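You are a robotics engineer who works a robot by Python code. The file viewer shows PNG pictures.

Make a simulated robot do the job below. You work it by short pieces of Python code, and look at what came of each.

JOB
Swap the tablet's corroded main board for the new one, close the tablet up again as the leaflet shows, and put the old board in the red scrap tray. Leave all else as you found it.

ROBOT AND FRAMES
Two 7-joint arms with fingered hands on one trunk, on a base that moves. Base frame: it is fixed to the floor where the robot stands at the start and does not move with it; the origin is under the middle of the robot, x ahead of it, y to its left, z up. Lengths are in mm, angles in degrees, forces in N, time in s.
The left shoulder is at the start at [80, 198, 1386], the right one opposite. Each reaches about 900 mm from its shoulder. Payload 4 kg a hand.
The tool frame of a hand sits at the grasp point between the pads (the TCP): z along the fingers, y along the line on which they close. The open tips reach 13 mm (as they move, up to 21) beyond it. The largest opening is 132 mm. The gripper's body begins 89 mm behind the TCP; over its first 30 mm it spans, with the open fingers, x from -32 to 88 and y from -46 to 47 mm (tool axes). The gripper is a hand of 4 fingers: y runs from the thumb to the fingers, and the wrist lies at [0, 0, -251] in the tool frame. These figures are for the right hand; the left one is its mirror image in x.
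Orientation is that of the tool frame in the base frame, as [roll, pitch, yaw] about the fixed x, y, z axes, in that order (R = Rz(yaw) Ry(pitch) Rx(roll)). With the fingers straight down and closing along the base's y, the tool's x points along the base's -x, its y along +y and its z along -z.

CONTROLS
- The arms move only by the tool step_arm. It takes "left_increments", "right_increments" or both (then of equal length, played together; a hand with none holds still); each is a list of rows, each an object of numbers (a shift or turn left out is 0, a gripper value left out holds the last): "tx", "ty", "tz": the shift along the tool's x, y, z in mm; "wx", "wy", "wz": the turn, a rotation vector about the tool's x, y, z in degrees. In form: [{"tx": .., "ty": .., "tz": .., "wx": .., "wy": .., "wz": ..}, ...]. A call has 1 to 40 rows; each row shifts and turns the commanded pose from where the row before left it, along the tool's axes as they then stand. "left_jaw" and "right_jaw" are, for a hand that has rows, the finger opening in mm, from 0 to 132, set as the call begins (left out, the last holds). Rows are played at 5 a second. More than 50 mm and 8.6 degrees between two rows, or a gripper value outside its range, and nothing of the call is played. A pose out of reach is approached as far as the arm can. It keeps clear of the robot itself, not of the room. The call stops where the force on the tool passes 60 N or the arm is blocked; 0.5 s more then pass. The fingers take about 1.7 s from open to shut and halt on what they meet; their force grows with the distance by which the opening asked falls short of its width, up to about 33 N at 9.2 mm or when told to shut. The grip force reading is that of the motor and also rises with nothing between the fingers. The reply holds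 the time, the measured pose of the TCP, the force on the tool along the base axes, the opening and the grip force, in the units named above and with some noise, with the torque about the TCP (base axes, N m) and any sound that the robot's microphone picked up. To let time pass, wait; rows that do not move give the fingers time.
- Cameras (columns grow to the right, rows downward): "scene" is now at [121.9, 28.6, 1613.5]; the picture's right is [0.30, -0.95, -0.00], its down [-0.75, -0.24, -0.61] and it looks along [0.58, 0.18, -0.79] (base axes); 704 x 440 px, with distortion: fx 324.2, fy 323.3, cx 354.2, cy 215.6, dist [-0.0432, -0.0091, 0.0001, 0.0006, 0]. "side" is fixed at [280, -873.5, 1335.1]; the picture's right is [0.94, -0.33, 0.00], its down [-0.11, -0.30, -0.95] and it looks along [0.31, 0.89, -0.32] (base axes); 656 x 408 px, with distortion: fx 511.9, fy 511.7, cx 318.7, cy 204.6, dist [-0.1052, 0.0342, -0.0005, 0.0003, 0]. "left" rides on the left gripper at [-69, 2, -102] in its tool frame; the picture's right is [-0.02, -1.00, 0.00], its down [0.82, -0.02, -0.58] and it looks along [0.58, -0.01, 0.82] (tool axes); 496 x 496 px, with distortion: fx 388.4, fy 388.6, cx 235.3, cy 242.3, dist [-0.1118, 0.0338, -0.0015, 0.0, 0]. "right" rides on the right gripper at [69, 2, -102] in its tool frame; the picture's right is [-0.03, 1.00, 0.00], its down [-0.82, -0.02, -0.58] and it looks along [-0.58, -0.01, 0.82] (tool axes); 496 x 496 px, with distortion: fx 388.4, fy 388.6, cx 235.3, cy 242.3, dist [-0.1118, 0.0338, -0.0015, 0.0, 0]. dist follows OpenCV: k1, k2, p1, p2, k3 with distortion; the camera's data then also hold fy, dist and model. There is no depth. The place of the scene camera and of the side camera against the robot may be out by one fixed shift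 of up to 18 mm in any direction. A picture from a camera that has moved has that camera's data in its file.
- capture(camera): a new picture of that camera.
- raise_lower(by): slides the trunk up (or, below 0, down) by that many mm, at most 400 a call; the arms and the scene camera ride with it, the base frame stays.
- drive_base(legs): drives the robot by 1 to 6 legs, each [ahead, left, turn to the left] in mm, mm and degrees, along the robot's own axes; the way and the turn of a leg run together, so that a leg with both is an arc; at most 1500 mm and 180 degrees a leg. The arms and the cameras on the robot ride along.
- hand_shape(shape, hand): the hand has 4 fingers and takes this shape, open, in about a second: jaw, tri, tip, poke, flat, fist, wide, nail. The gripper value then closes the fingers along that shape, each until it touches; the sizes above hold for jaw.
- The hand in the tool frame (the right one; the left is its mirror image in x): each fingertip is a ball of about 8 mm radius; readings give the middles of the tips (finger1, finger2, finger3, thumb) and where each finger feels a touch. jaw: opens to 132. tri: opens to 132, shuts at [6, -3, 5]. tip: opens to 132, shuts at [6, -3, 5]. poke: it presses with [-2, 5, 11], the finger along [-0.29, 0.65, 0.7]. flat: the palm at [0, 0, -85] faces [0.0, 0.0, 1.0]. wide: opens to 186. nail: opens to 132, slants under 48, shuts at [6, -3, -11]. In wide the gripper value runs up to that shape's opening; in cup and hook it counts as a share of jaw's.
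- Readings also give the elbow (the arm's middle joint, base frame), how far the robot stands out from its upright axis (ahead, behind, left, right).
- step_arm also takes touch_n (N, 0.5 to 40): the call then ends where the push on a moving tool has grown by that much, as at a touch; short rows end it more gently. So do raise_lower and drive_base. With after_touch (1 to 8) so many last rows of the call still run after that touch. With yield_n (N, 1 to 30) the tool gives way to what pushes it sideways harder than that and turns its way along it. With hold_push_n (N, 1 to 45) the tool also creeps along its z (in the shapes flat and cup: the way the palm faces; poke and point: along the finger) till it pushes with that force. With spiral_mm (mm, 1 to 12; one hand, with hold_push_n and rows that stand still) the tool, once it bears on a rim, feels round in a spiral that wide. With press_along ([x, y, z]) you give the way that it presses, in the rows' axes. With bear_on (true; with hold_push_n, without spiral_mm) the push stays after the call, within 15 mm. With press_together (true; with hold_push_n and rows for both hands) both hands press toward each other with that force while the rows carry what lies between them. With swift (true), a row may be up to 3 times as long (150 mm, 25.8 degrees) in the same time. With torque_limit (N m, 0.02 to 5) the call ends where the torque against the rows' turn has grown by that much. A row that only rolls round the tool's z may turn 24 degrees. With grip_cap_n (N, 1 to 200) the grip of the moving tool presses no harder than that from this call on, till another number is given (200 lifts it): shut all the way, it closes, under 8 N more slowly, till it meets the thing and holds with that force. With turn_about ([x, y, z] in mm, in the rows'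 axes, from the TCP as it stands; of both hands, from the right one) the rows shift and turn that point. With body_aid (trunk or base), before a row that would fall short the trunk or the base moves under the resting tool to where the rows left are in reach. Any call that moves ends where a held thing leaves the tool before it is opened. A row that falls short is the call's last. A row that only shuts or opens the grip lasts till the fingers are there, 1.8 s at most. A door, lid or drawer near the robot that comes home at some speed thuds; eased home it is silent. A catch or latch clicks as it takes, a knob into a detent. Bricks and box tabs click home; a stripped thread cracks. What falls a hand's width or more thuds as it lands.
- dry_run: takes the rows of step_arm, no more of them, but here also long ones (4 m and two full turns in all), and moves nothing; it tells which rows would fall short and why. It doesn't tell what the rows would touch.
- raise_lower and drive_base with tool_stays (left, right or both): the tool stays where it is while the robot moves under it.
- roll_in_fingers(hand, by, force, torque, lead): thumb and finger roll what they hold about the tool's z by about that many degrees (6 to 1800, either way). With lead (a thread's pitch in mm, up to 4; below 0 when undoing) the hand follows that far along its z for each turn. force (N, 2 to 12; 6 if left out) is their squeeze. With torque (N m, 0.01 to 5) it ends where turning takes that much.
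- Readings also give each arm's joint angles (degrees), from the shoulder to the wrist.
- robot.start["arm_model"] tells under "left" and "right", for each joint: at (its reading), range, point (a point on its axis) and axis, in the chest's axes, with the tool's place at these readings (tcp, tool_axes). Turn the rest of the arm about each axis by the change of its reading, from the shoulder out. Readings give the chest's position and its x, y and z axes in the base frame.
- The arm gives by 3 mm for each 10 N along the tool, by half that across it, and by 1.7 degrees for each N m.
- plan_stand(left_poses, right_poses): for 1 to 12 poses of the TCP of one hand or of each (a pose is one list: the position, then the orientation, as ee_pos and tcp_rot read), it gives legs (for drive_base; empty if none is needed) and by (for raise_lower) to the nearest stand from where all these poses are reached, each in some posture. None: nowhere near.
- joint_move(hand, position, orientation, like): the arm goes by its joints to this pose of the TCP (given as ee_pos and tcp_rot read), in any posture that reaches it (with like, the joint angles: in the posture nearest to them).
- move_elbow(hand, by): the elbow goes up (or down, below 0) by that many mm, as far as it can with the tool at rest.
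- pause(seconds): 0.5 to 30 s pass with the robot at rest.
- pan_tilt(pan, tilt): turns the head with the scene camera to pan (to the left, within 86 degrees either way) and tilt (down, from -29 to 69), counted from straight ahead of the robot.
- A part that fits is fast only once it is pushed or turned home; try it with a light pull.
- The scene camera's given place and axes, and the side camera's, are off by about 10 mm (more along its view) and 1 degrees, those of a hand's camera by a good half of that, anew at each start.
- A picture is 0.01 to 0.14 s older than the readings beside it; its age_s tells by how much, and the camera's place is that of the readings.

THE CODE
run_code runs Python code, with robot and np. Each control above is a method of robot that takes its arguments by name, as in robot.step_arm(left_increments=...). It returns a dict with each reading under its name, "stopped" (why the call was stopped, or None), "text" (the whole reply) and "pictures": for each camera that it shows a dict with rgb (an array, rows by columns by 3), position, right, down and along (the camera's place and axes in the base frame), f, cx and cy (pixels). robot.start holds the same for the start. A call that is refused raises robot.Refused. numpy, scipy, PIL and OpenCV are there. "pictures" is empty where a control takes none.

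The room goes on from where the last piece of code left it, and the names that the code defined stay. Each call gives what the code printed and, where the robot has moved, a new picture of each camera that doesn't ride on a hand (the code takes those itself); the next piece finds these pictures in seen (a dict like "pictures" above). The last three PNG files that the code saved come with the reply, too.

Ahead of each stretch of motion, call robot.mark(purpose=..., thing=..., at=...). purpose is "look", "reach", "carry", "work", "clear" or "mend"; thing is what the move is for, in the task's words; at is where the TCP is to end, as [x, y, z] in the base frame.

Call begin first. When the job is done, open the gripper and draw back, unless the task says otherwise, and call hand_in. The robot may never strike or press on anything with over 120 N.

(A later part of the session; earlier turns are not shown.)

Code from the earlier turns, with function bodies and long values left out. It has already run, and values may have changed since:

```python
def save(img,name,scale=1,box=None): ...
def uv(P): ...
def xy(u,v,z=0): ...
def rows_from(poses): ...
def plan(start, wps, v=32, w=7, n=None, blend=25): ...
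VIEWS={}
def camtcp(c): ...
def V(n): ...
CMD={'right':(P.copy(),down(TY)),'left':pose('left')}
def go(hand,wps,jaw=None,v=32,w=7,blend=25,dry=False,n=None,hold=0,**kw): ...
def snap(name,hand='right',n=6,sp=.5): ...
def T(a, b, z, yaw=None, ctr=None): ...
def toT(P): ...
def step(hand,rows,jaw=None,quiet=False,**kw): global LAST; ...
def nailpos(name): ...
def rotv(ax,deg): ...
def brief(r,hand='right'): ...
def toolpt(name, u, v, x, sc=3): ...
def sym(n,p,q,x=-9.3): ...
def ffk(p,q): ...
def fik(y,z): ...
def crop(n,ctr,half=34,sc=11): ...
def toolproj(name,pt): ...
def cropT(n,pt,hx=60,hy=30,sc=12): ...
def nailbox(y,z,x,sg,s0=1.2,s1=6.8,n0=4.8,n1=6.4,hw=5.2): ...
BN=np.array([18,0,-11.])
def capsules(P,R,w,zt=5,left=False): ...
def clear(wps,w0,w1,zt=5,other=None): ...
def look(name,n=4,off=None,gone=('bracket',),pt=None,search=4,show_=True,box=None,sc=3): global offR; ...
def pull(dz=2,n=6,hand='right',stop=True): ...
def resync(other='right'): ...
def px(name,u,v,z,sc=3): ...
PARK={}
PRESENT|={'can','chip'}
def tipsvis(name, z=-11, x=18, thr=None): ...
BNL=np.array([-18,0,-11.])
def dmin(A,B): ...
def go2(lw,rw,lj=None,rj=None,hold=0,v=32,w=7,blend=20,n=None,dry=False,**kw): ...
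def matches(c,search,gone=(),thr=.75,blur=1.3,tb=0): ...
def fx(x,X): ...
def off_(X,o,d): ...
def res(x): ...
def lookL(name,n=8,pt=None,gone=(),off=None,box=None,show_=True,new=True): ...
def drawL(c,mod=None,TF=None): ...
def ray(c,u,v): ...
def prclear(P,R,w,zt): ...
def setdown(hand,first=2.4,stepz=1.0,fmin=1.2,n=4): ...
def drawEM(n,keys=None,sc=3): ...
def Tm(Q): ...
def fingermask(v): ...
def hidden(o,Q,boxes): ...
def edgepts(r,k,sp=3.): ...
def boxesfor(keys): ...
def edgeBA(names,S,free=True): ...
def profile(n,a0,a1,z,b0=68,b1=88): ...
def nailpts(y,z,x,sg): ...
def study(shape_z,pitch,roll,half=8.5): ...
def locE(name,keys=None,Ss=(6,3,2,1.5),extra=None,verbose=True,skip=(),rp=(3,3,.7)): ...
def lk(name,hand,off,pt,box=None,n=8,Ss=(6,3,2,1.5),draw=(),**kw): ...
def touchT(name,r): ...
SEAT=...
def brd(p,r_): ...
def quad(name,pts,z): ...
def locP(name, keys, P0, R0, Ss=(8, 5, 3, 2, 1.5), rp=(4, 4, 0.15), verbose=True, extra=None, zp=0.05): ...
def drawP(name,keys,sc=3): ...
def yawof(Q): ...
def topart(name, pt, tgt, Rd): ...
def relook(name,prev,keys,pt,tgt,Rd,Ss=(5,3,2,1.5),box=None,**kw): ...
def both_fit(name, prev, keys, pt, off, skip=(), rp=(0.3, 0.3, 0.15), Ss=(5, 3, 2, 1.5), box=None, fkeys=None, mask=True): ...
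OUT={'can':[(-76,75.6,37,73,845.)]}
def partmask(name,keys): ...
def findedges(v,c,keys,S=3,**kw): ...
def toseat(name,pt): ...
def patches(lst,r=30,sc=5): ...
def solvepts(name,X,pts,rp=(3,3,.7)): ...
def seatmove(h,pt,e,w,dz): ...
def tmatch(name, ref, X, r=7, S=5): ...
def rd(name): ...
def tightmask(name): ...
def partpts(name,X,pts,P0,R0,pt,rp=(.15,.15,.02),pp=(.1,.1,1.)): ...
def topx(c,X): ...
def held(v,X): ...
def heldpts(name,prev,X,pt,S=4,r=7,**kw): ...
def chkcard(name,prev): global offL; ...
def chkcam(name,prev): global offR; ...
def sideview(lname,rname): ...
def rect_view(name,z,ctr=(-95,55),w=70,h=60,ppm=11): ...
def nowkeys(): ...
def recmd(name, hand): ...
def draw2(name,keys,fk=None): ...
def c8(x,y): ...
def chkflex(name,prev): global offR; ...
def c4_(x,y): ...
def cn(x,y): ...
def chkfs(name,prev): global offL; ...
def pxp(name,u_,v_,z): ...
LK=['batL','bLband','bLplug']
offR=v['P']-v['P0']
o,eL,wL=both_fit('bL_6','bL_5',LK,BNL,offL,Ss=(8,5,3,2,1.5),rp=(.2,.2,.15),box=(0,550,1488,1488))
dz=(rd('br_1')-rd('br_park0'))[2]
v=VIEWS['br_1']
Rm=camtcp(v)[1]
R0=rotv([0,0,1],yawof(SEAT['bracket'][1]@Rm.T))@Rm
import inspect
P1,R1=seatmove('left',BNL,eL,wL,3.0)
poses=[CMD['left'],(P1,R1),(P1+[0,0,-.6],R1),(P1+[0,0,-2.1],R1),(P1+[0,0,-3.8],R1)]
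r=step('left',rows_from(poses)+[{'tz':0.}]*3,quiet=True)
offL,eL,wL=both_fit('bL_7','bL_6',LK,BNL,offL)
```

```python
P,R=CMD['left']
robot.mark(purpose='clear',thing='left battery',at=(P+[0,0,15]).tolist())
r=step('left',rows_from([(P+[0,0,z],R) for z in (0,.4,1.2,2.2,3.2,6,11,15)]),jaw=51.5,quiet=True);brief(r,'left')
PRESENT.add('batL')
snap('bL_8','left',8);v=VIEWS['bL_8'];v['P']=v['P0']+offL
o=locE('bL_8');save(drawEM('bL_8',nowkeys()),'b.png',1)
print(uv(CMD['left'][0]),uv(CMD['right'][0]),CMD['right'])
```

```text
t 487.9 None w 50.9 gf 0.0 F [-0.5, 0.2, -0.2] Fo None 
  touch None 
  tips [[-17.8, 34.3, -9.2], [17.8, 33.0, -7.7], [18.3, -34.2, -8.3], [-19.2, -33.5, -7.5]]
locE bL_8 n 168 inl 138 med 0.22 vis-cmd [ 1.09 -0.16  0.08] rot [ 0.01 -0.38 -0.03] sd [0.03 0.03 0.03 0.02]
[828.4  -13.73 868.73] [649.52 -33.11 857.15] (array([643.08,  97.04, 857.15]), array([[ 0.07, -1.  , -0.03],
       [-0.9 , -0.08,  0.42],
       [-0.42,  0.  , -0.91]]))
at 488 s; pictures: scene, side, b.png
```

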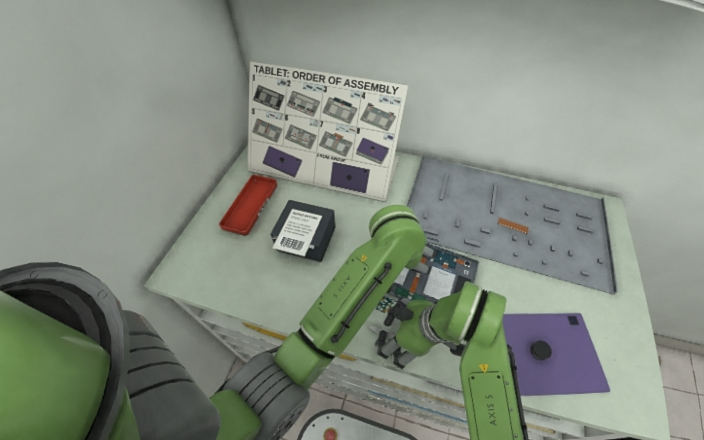

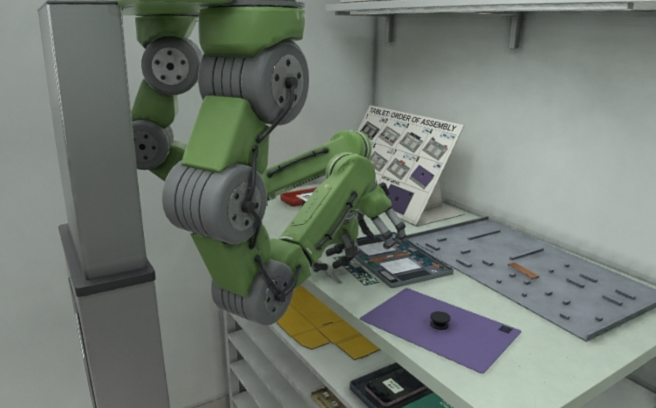

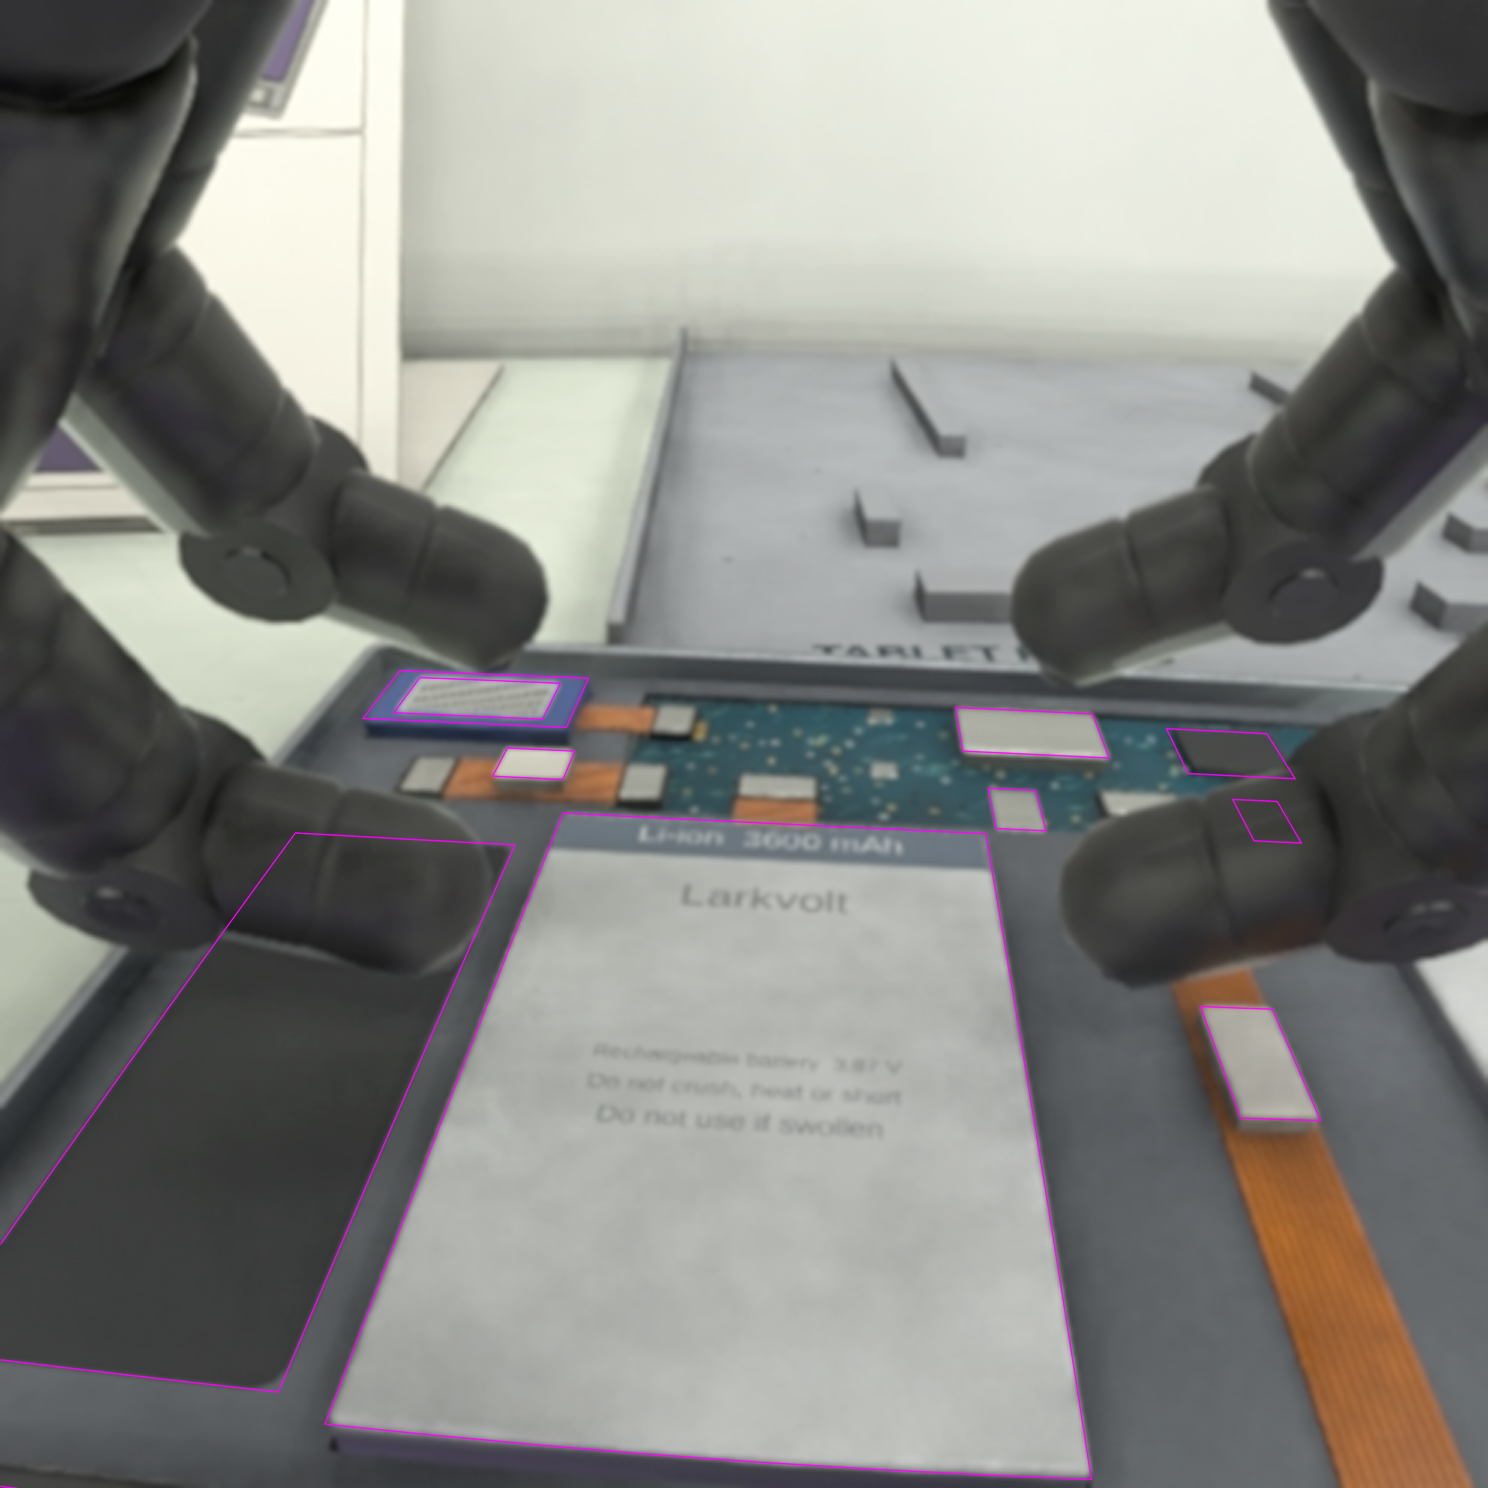

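```python
tgtB=T(6.1,44.8,855.5)
pv=VIEWS['br_1'];snap('br_2','right',8);v=VIEWS['br_2'];v['P']=v['P0']+offR
locP('br_2',['brk'],pv['Pp'],pv['Rp'])
print(toT(v['Pp']+v['Rp']@BN),yawof(v['Rp']@SEAT['bracket'][1].T))
save(drawP('br_2',['brk']),'a.png',1)
save(V('m5'),'b.png',1) if False else None
print(SEAT['bracket'],toT(SEAT['bracket'][0]+SEAT['bracket'][1]@BN),BN,PARK['bracket'])
Pl,Rl=CMD['left']
lw=[(Pl+[0,0,35],Rl),(xy(800,110,965),Rl)]
print(go('left',lw,dry=True),[round(prclear(p,r_,30,-10)) for p,r_ in plan(CMD['left'],lw)])
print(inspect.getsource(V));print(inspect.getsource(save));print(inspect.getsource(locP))
```

```text
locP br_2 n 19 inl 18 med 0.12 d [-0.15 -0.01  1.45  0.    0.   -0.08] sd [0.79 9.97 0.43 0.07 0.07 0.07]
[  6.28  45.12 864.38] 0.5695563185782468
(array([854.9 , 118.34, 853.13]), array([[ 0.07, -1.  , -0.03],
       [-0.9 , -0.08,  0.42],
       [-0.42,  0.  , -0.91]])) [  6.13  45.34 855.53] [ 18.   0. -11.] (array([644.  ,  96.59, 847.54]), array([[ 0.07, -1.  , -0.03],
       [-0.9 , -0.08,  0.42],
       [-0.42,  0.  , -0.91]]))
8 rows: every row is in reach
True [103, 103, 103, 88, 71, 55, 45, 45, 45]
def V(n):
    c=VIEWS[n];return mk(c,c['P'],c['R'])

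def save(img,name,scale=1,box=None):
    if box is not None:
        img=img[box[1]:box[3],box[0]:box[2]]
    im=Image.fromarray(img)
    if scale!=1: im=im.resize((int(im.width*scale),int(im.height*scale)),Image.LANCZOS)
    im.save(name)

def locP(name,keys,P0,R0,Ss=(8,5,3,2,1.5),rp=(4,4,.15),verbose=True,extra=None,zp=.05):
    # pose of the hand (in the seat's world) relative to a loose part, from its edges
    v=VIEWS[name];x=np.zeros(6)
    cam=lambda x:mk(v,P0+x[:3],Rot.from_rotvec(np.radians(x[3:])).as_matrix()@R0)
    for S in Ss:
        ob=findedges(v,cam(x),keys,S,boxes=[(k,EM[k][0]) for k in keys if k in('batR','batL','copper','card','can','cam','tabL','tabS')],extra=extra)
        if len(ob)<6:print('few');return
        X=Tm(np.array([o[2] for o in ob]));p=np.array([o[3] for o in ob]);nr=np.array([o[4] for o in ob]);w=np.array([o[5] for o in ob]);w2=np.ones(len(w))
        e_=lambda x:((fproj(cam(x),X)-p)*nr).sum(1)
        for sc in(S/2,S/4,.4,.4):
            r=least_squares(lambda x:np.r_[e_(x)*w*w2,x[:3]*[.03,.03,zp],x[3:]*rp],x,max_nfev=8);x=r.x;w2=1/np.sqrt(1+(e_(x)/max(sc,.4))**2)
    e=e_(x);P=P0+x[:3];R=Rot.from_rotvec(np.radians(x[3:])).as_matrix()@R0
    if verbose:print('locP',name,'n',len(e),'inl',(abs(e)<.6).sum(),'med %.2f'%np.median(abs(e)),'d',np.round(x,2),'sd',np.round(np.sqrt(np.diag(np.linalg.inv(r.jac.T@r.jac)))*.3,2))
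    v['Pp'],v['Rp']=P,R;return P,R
at 488 s; pictures: scene, side, a.png
```

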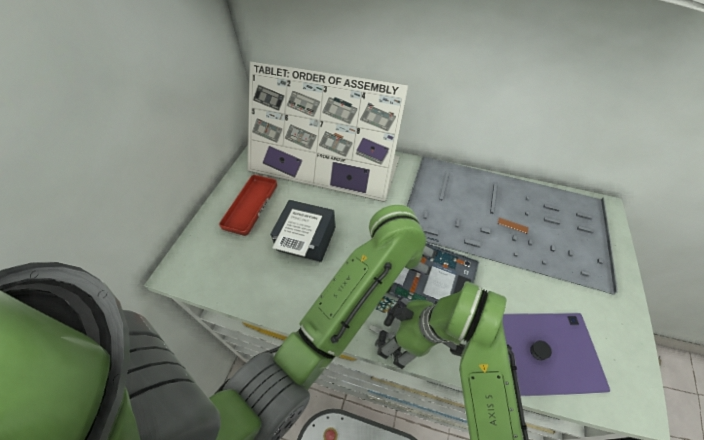

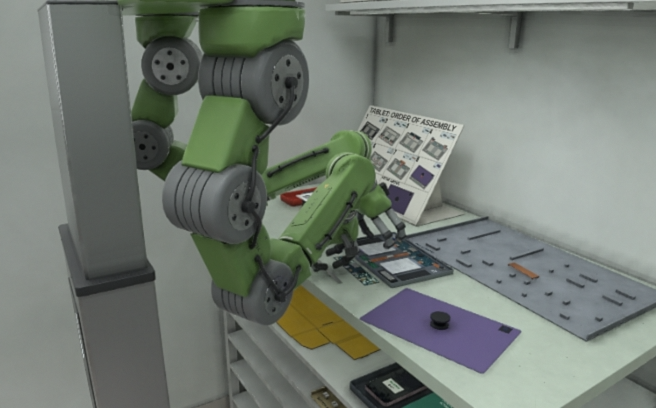

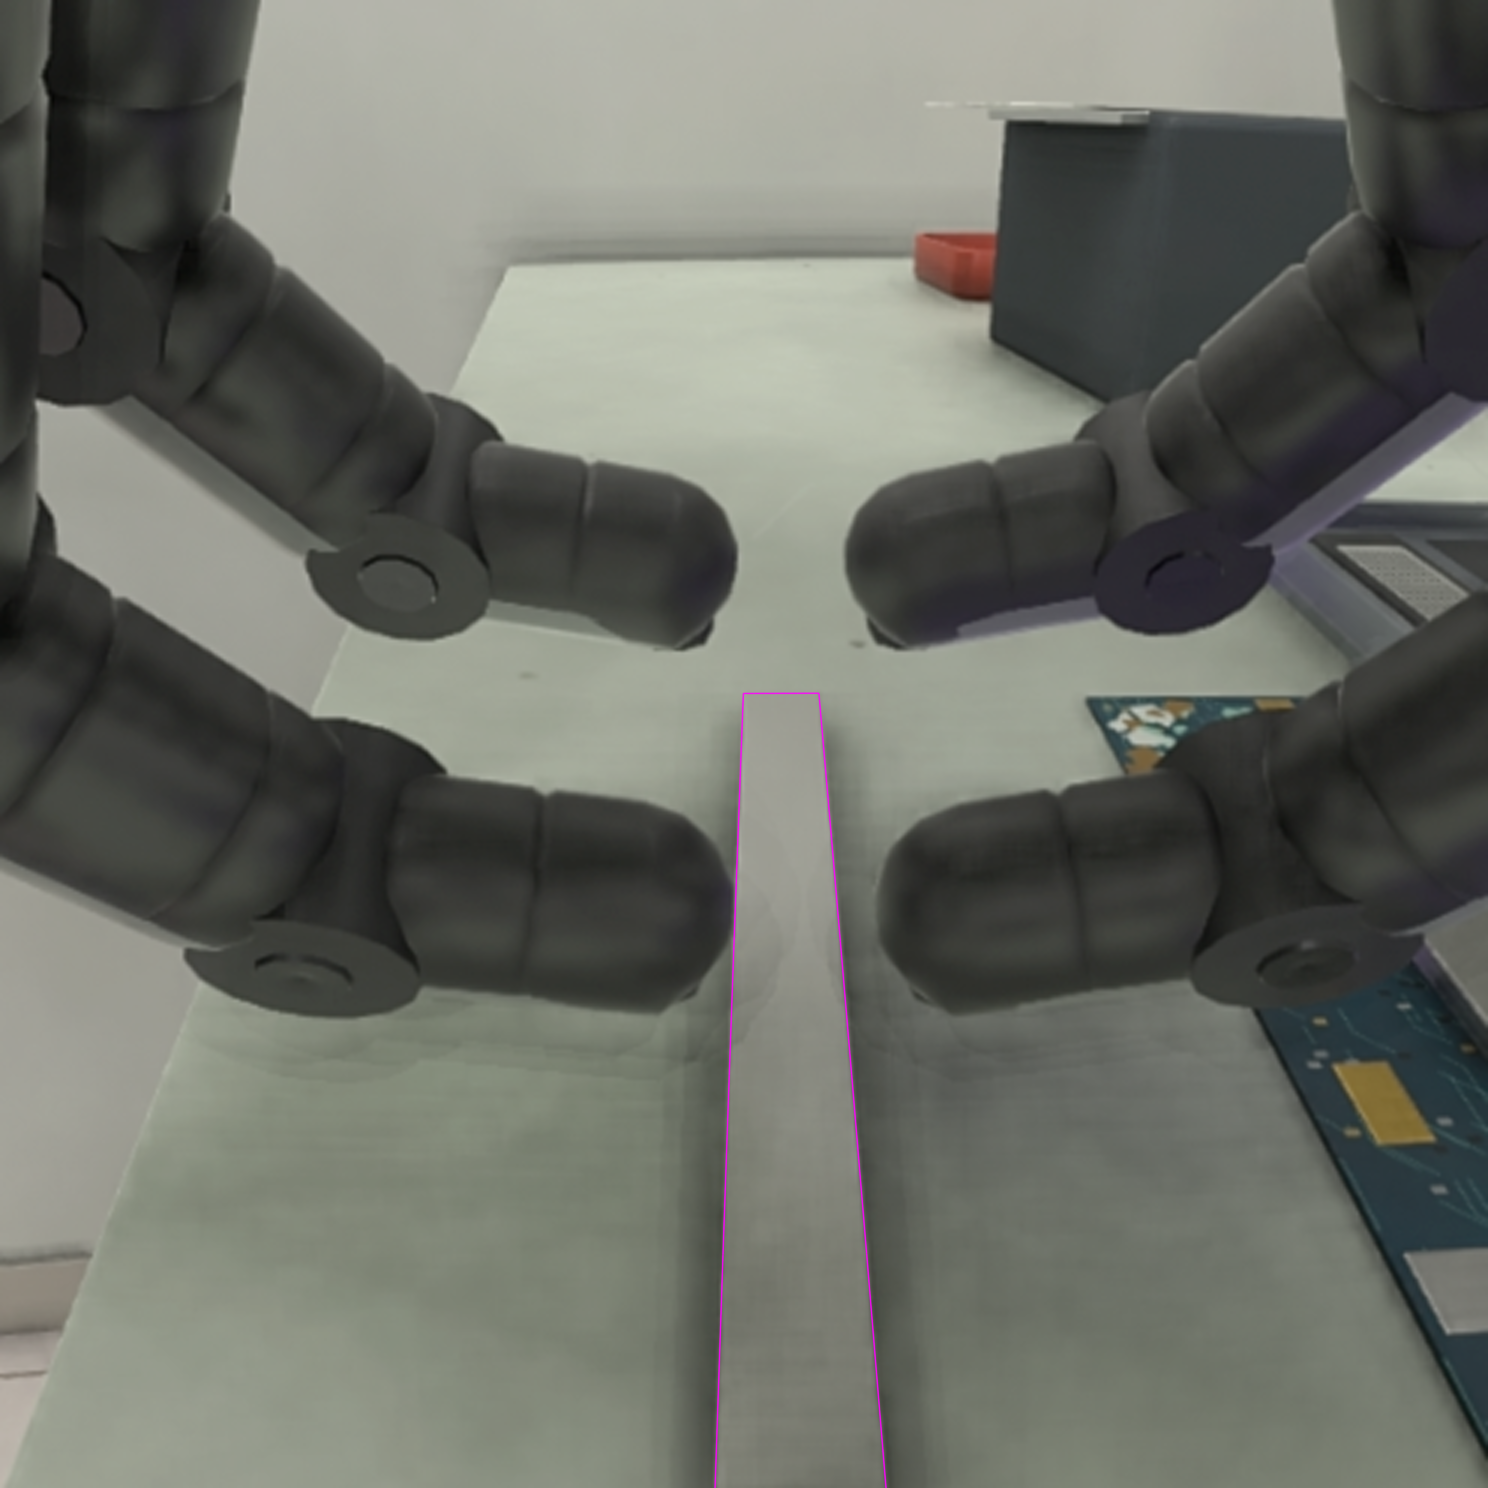

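```python
v=VIEWS['m5'];print(v['w'],v['tips'],toT(v['P']+v['R']@BN),[k for k in VIEWS if k.startswith('m') or k.startswith('br')])
save(drawEM('m5',['brk']),'a.png',1)
```

```text
0.9 [[18.1, 10.9, -10.2], [-17.9, 5.9, -12.0], [-17.4, -6.0, -11.6], [17.9, -8.8, -11.0]] [  6.13  45.34 855.53] ['br_grip', 'm1', 'm2', 'm3', 'm4', 'm5', 'm6', 'm7', 'br_park0', 'br_park', 'br_1', 'br_2']
at 488 s; pictures: a.png
```

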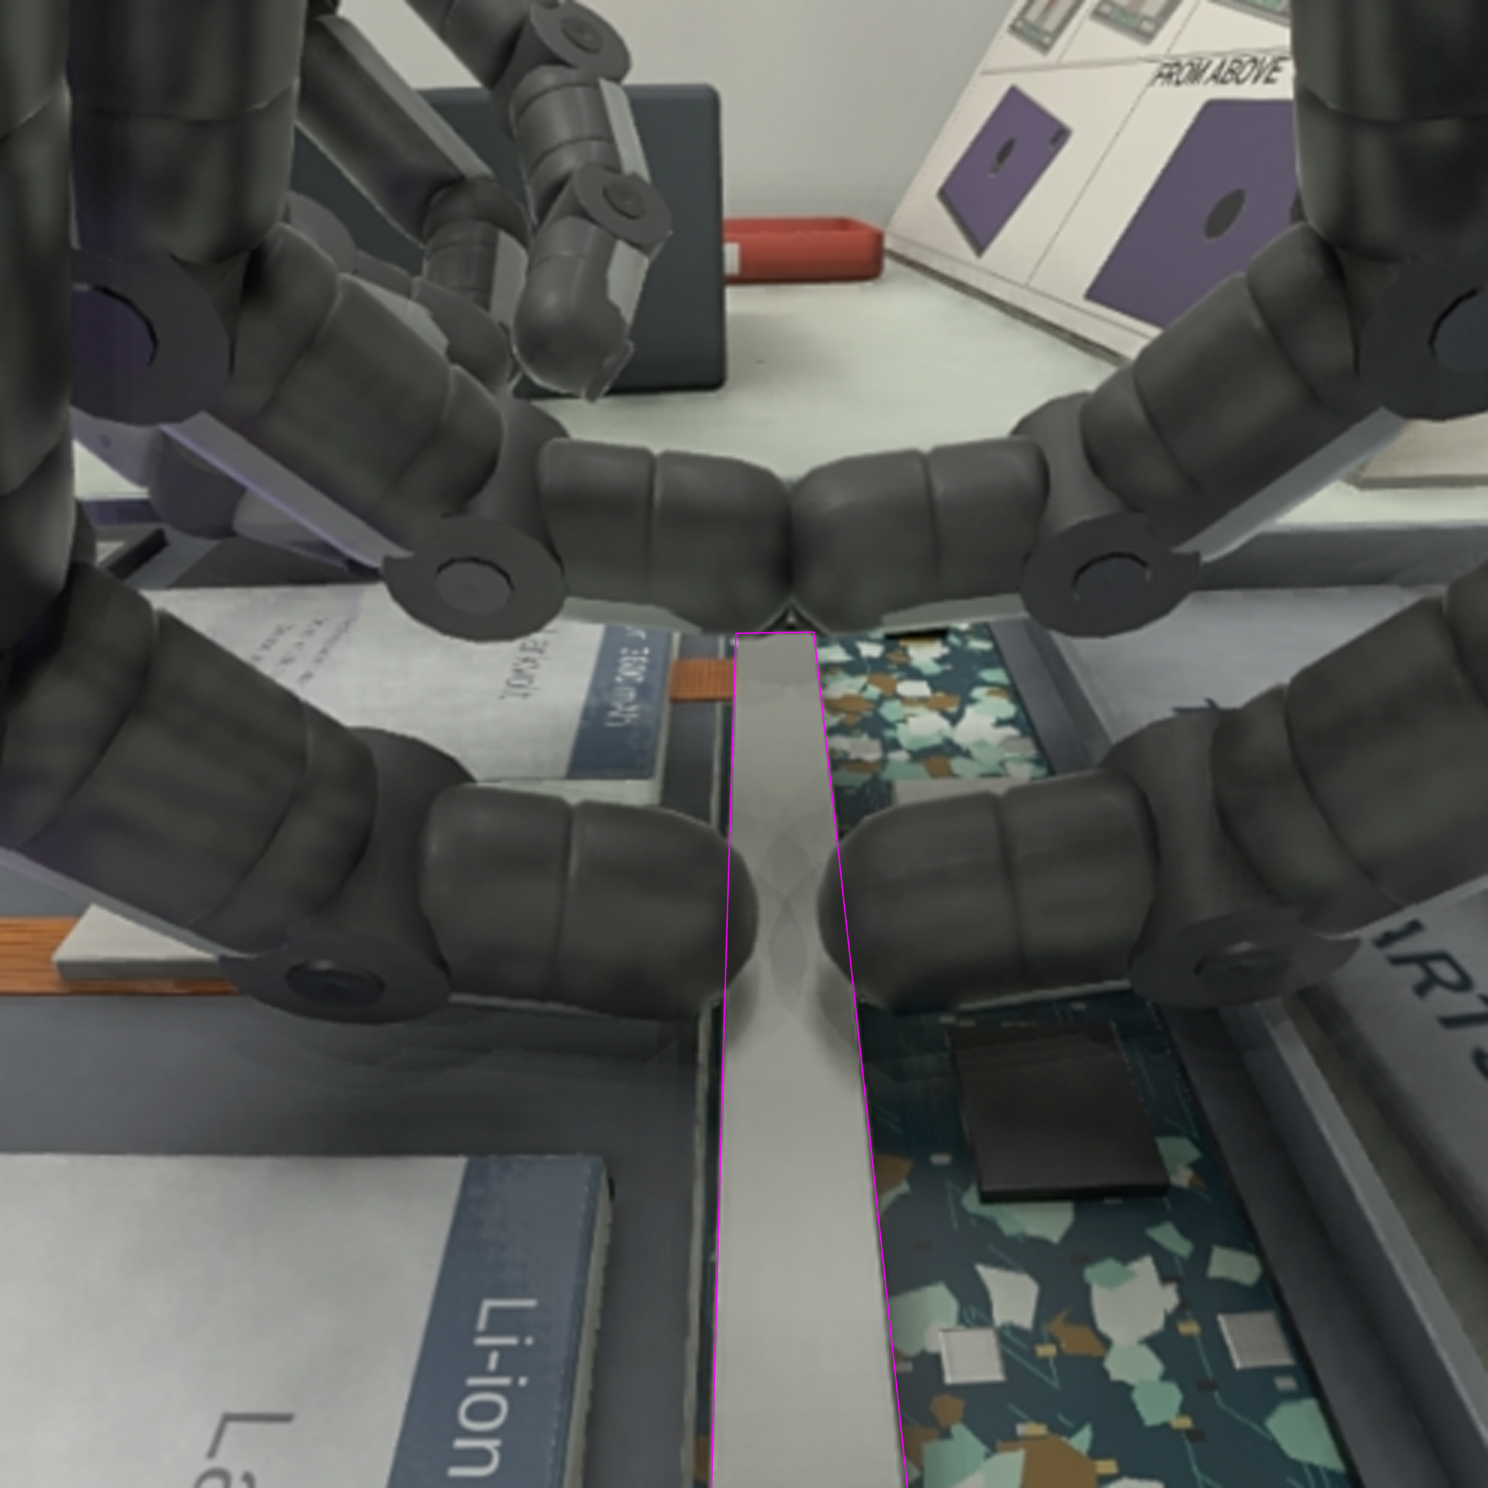

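```python
tgtB=T(6.1,44.4,855.4)
P2,R2=topart('br_2',BN,tgtB,SEAT['bracket'][1])
print(P2-PARK['bracket'][0])
robot.mark(purpose='reach',thing='bracket',at=P2.tolist())
r=go2(lw,[(P2+[0,0,3],R2),(P2,R2)],lj=21,n=9,hold=3);brief(r,'right')
snap('br_3','right',8);v=VIEWS['br_3'];v['P']=v['P0']+offR
pv=VIEWS['br_2'];locP('br_3',['brk'],tgtB-SEAT['bracket'][1]@BN+0,rotv([0,0,1],yawof(SEAT['bracket'][1]@camtcp(v)[1].T))@camtcp(v)[1])
print(toT(v['Pp']+v['Rp']@BN),yawof(v['Rp']@SEAT['bracket'][1].T))
save(drawP('br_3',['brk']),'a.png',1)
```

```text
move [-0.73  0.13 -8.98] yaw -0.57
[-1.44  0.6   0.64]
t 490.4 None w 9.6 gf 0.0 F [-0.16, 0.01, 0.23] Fo [-0.18, 0.01, -0.02] 
  touch None 
  tips [[17.4, 13.1, -11.3], [-18.6, 13.1, -11.2], [-18.2, -12.8, -10.7], [19.0, -12.8, -11.3]]
locP br_3 n 22 inl 21 med 0.11 d [-0.42 -0.83 -0.91 -0.    0.    0.1 ] sd [0.06 0.85 0.35 0.07 0.07 0.05]
[  6.9   43.93 854.5 ] 0.1001314092008022
at 490 s; pictures: scene, side, a.png
```

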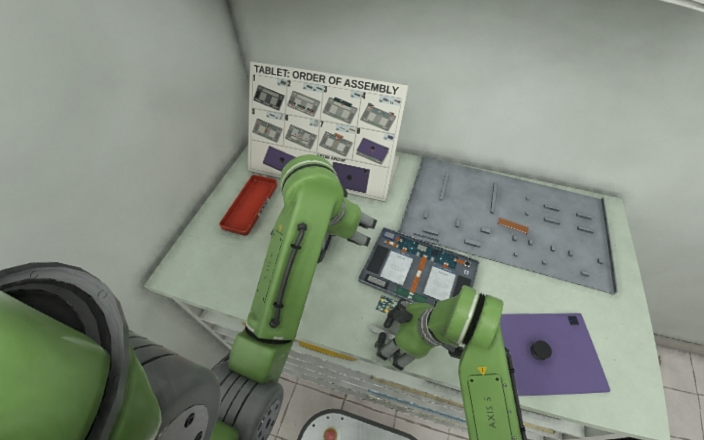

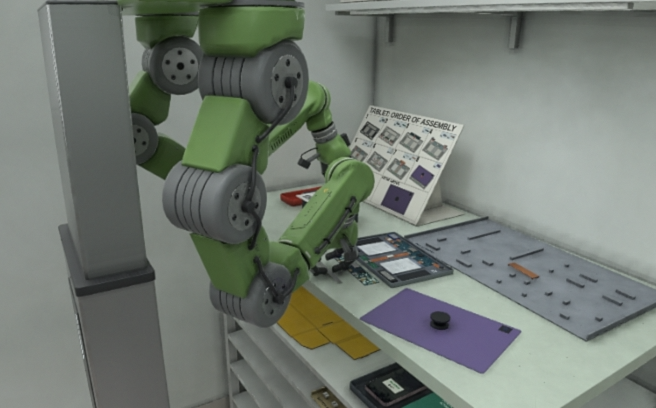

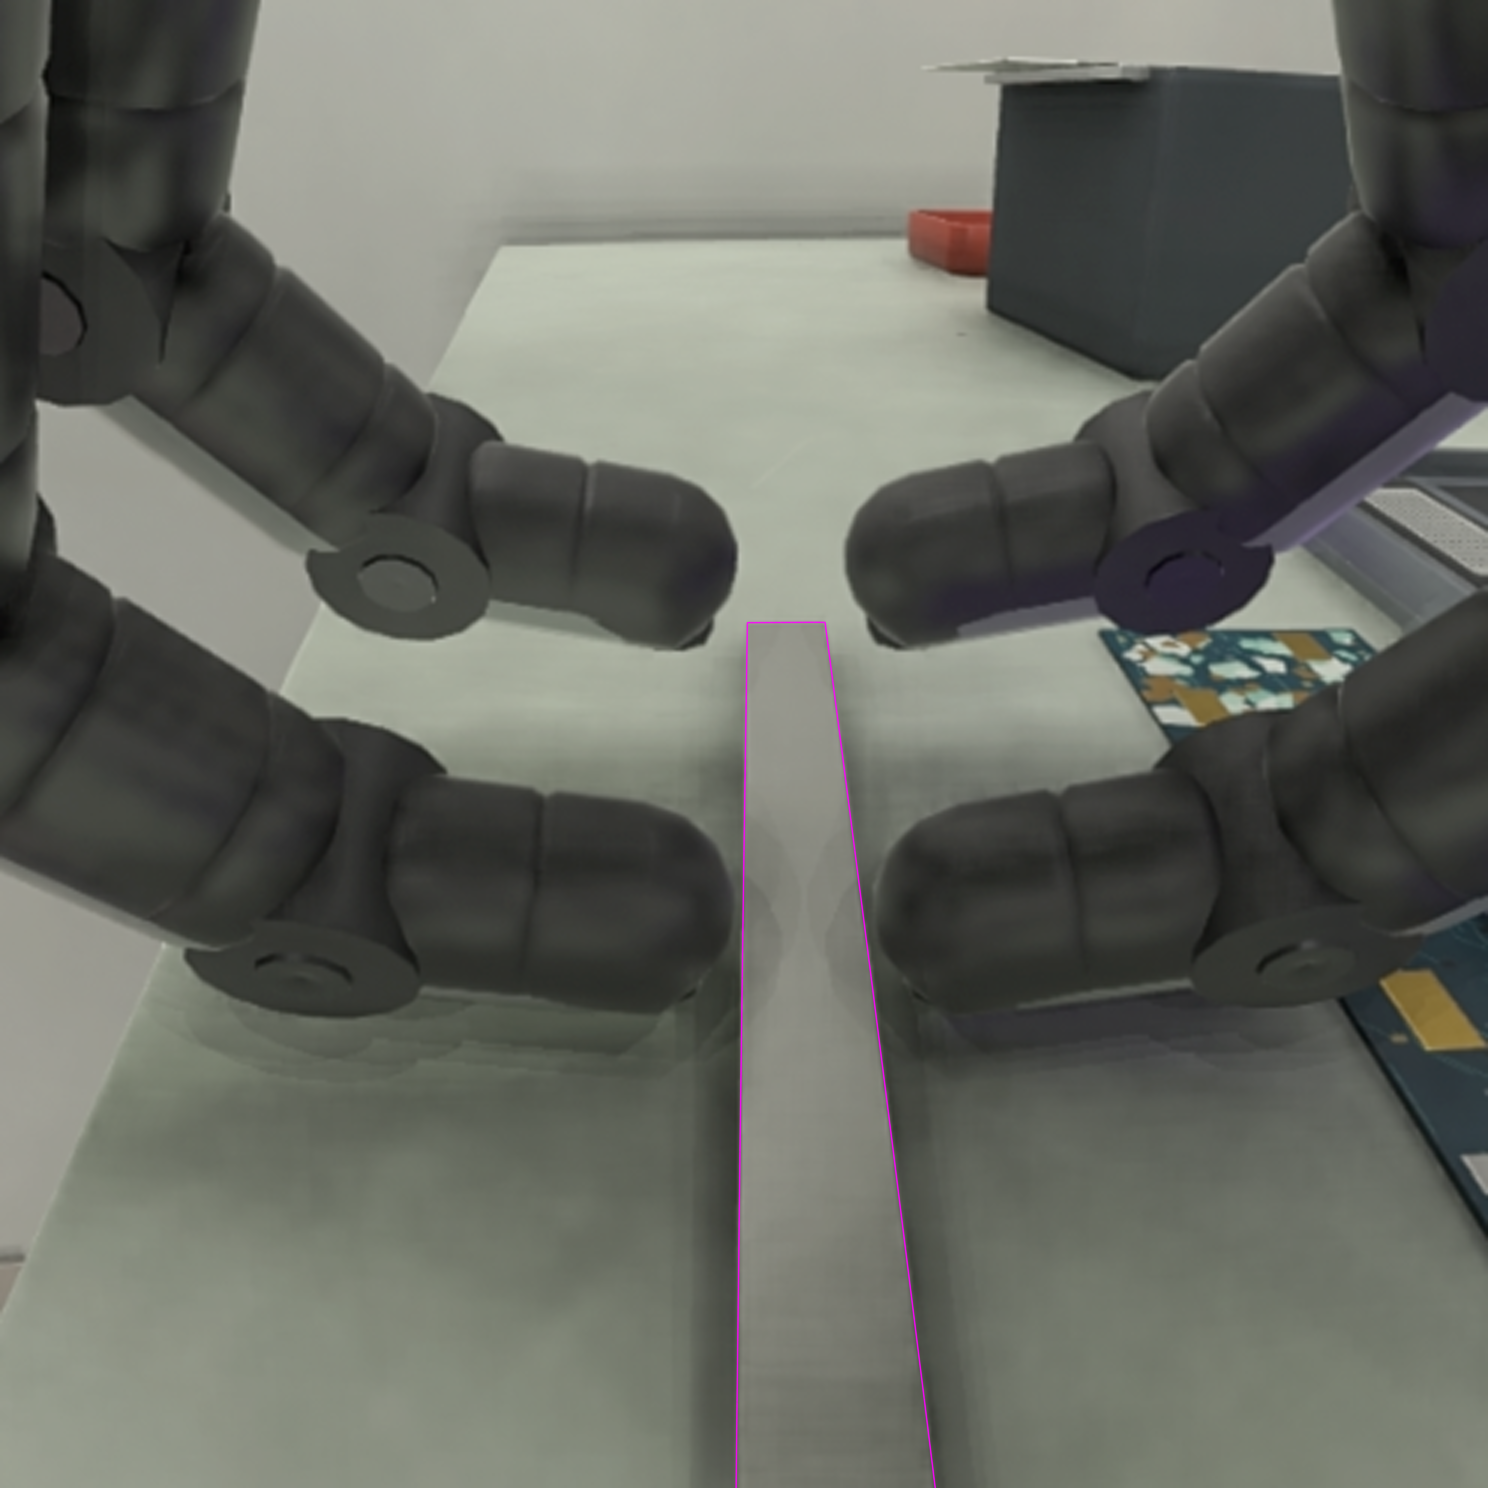

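```python
P,R=CMD['right']
r=step('right',rows_from([(P,R),(P+[0,0,-.4],R)])+[{'tz':0.}]*5,jaw=0,grip_cap_n=10,quiet=True);brief(r)
snap('br_4','right',8);v=VIEWS['br_4'];v['P']=v['P0']+offR
pv=VIEWS['br_3'];locP('br_4',['brk'],pv['Pp'],pv['Rp'],Ss=(5,3,2,1.5))
print(toT(v['Pp']+v['Rp']@BN),yawof(v['Rp']@SEAT['bracket'][1].T))
save(drawP('br_4',['brk']),'a.png',1)
```

```text
t 492.1 None w 2.1 gf 4.3 F [0.08, -0.17, 0.96] Fo [-0.05, -0.01, -0.32] 
  touch [[19.8, 6.0, -3.6], None, None, [18.7, -4.4, -4.2]] 
  tips [[18.2, 10.8, -11.4], [-18.2, 6.7, -12.5], [-17.8, -5.7, -11.9], [18.7, -8.7, -11.3]]
locP br_4 n 12 inl 11 med 0.12 d [ 0.72  0.05  0.47 -0.   -0.    0.75] sd [0.79 9.97 0.32 0.07 0.07 0.06]
[  6.9   44.93 854.97] 0.8502671911325015
at 492 s; pictures: scene, side, a.png
```

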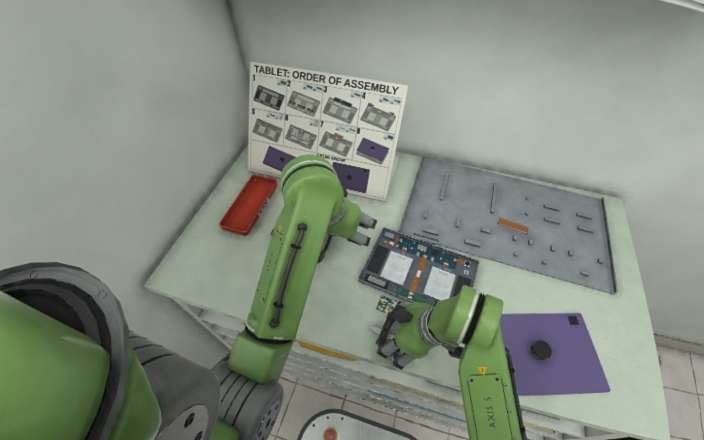

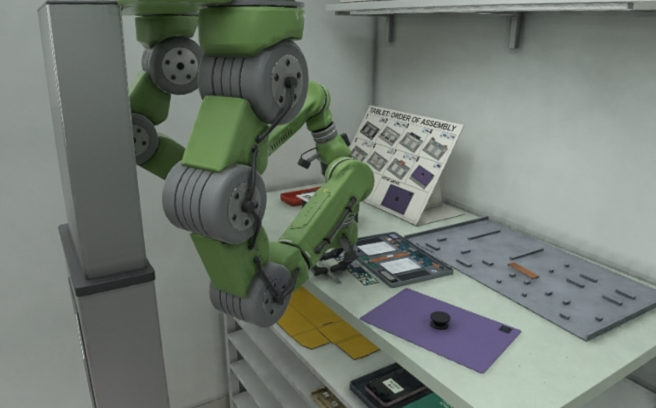

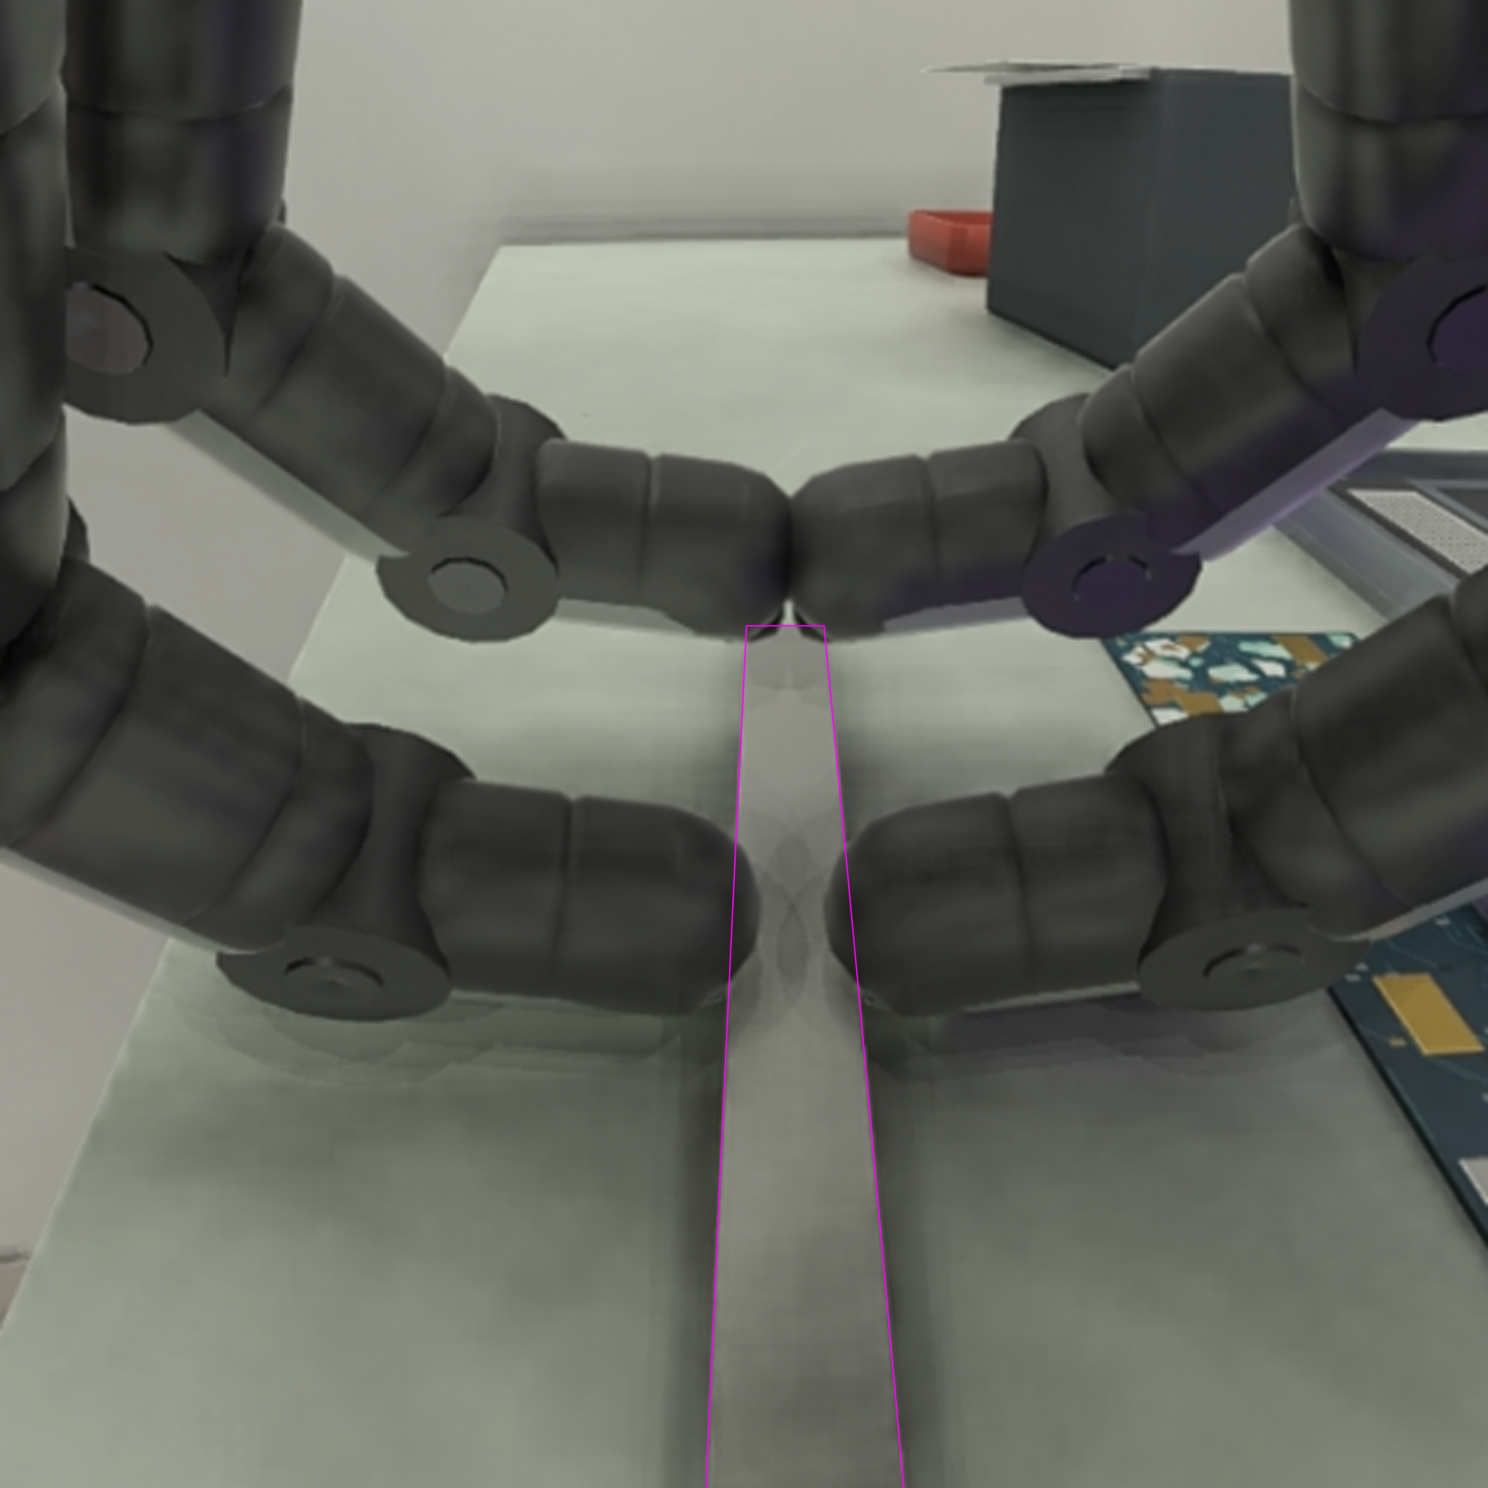

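```python
P,R=CMD['right']
Ps,Rs=SEAT['bracket']
robot.mark(purpose='carry',thing='bracket',at=Ps.tolist())
r=step('right',rows_from([(P+[0,0,z],R) for z in (0,0,1,3,7,13,19,22)])+[{'tz':0.}]*2,quiet=True);brief(r)
snap('br_5','right',8);v=VIEWS['br_5'];v['P']=v['P0']+offR
pv=VIEWS['br_4'];locP('br_5',['brk'],pv['Pp'],pv['Rp'],Ss=(8,5,3,2,1.5),rp=(.3,.3,.15))
print(toT(v['Pp']+v['Rp']@BN),yawof(v['Rp']@SEAT['bracket'][1].T))
save(drawP('br_5',['brk']),'a.png',1)
```

```text
t 494.0 None w 1.8 gf 4.2 F [0.3, 0.55, 0.08] Fo [0.26, -0.19, 0.02] 
  touch [[19.3, 6.2, -4.1], None, None, [19.4, -4.4, -4.0]] 
  tips [[18.2, 10.8, -11.4], [-18.2, 6.7, -12.5], [-17.8, -5.7, -11.9], [18.7, -8.7, -11.3]]
locP br_5 n 11 inl 9 med 0.27 d [ 0.01 -0.13 -0.27 -1.04 -0.08  0.23] sd [0.8  9.97 0.49 0.65 1.   0.07]
[  6.98  45.01 855.08] 1.088750464456752
at 494 s; pictures: scene, side, a.png
```

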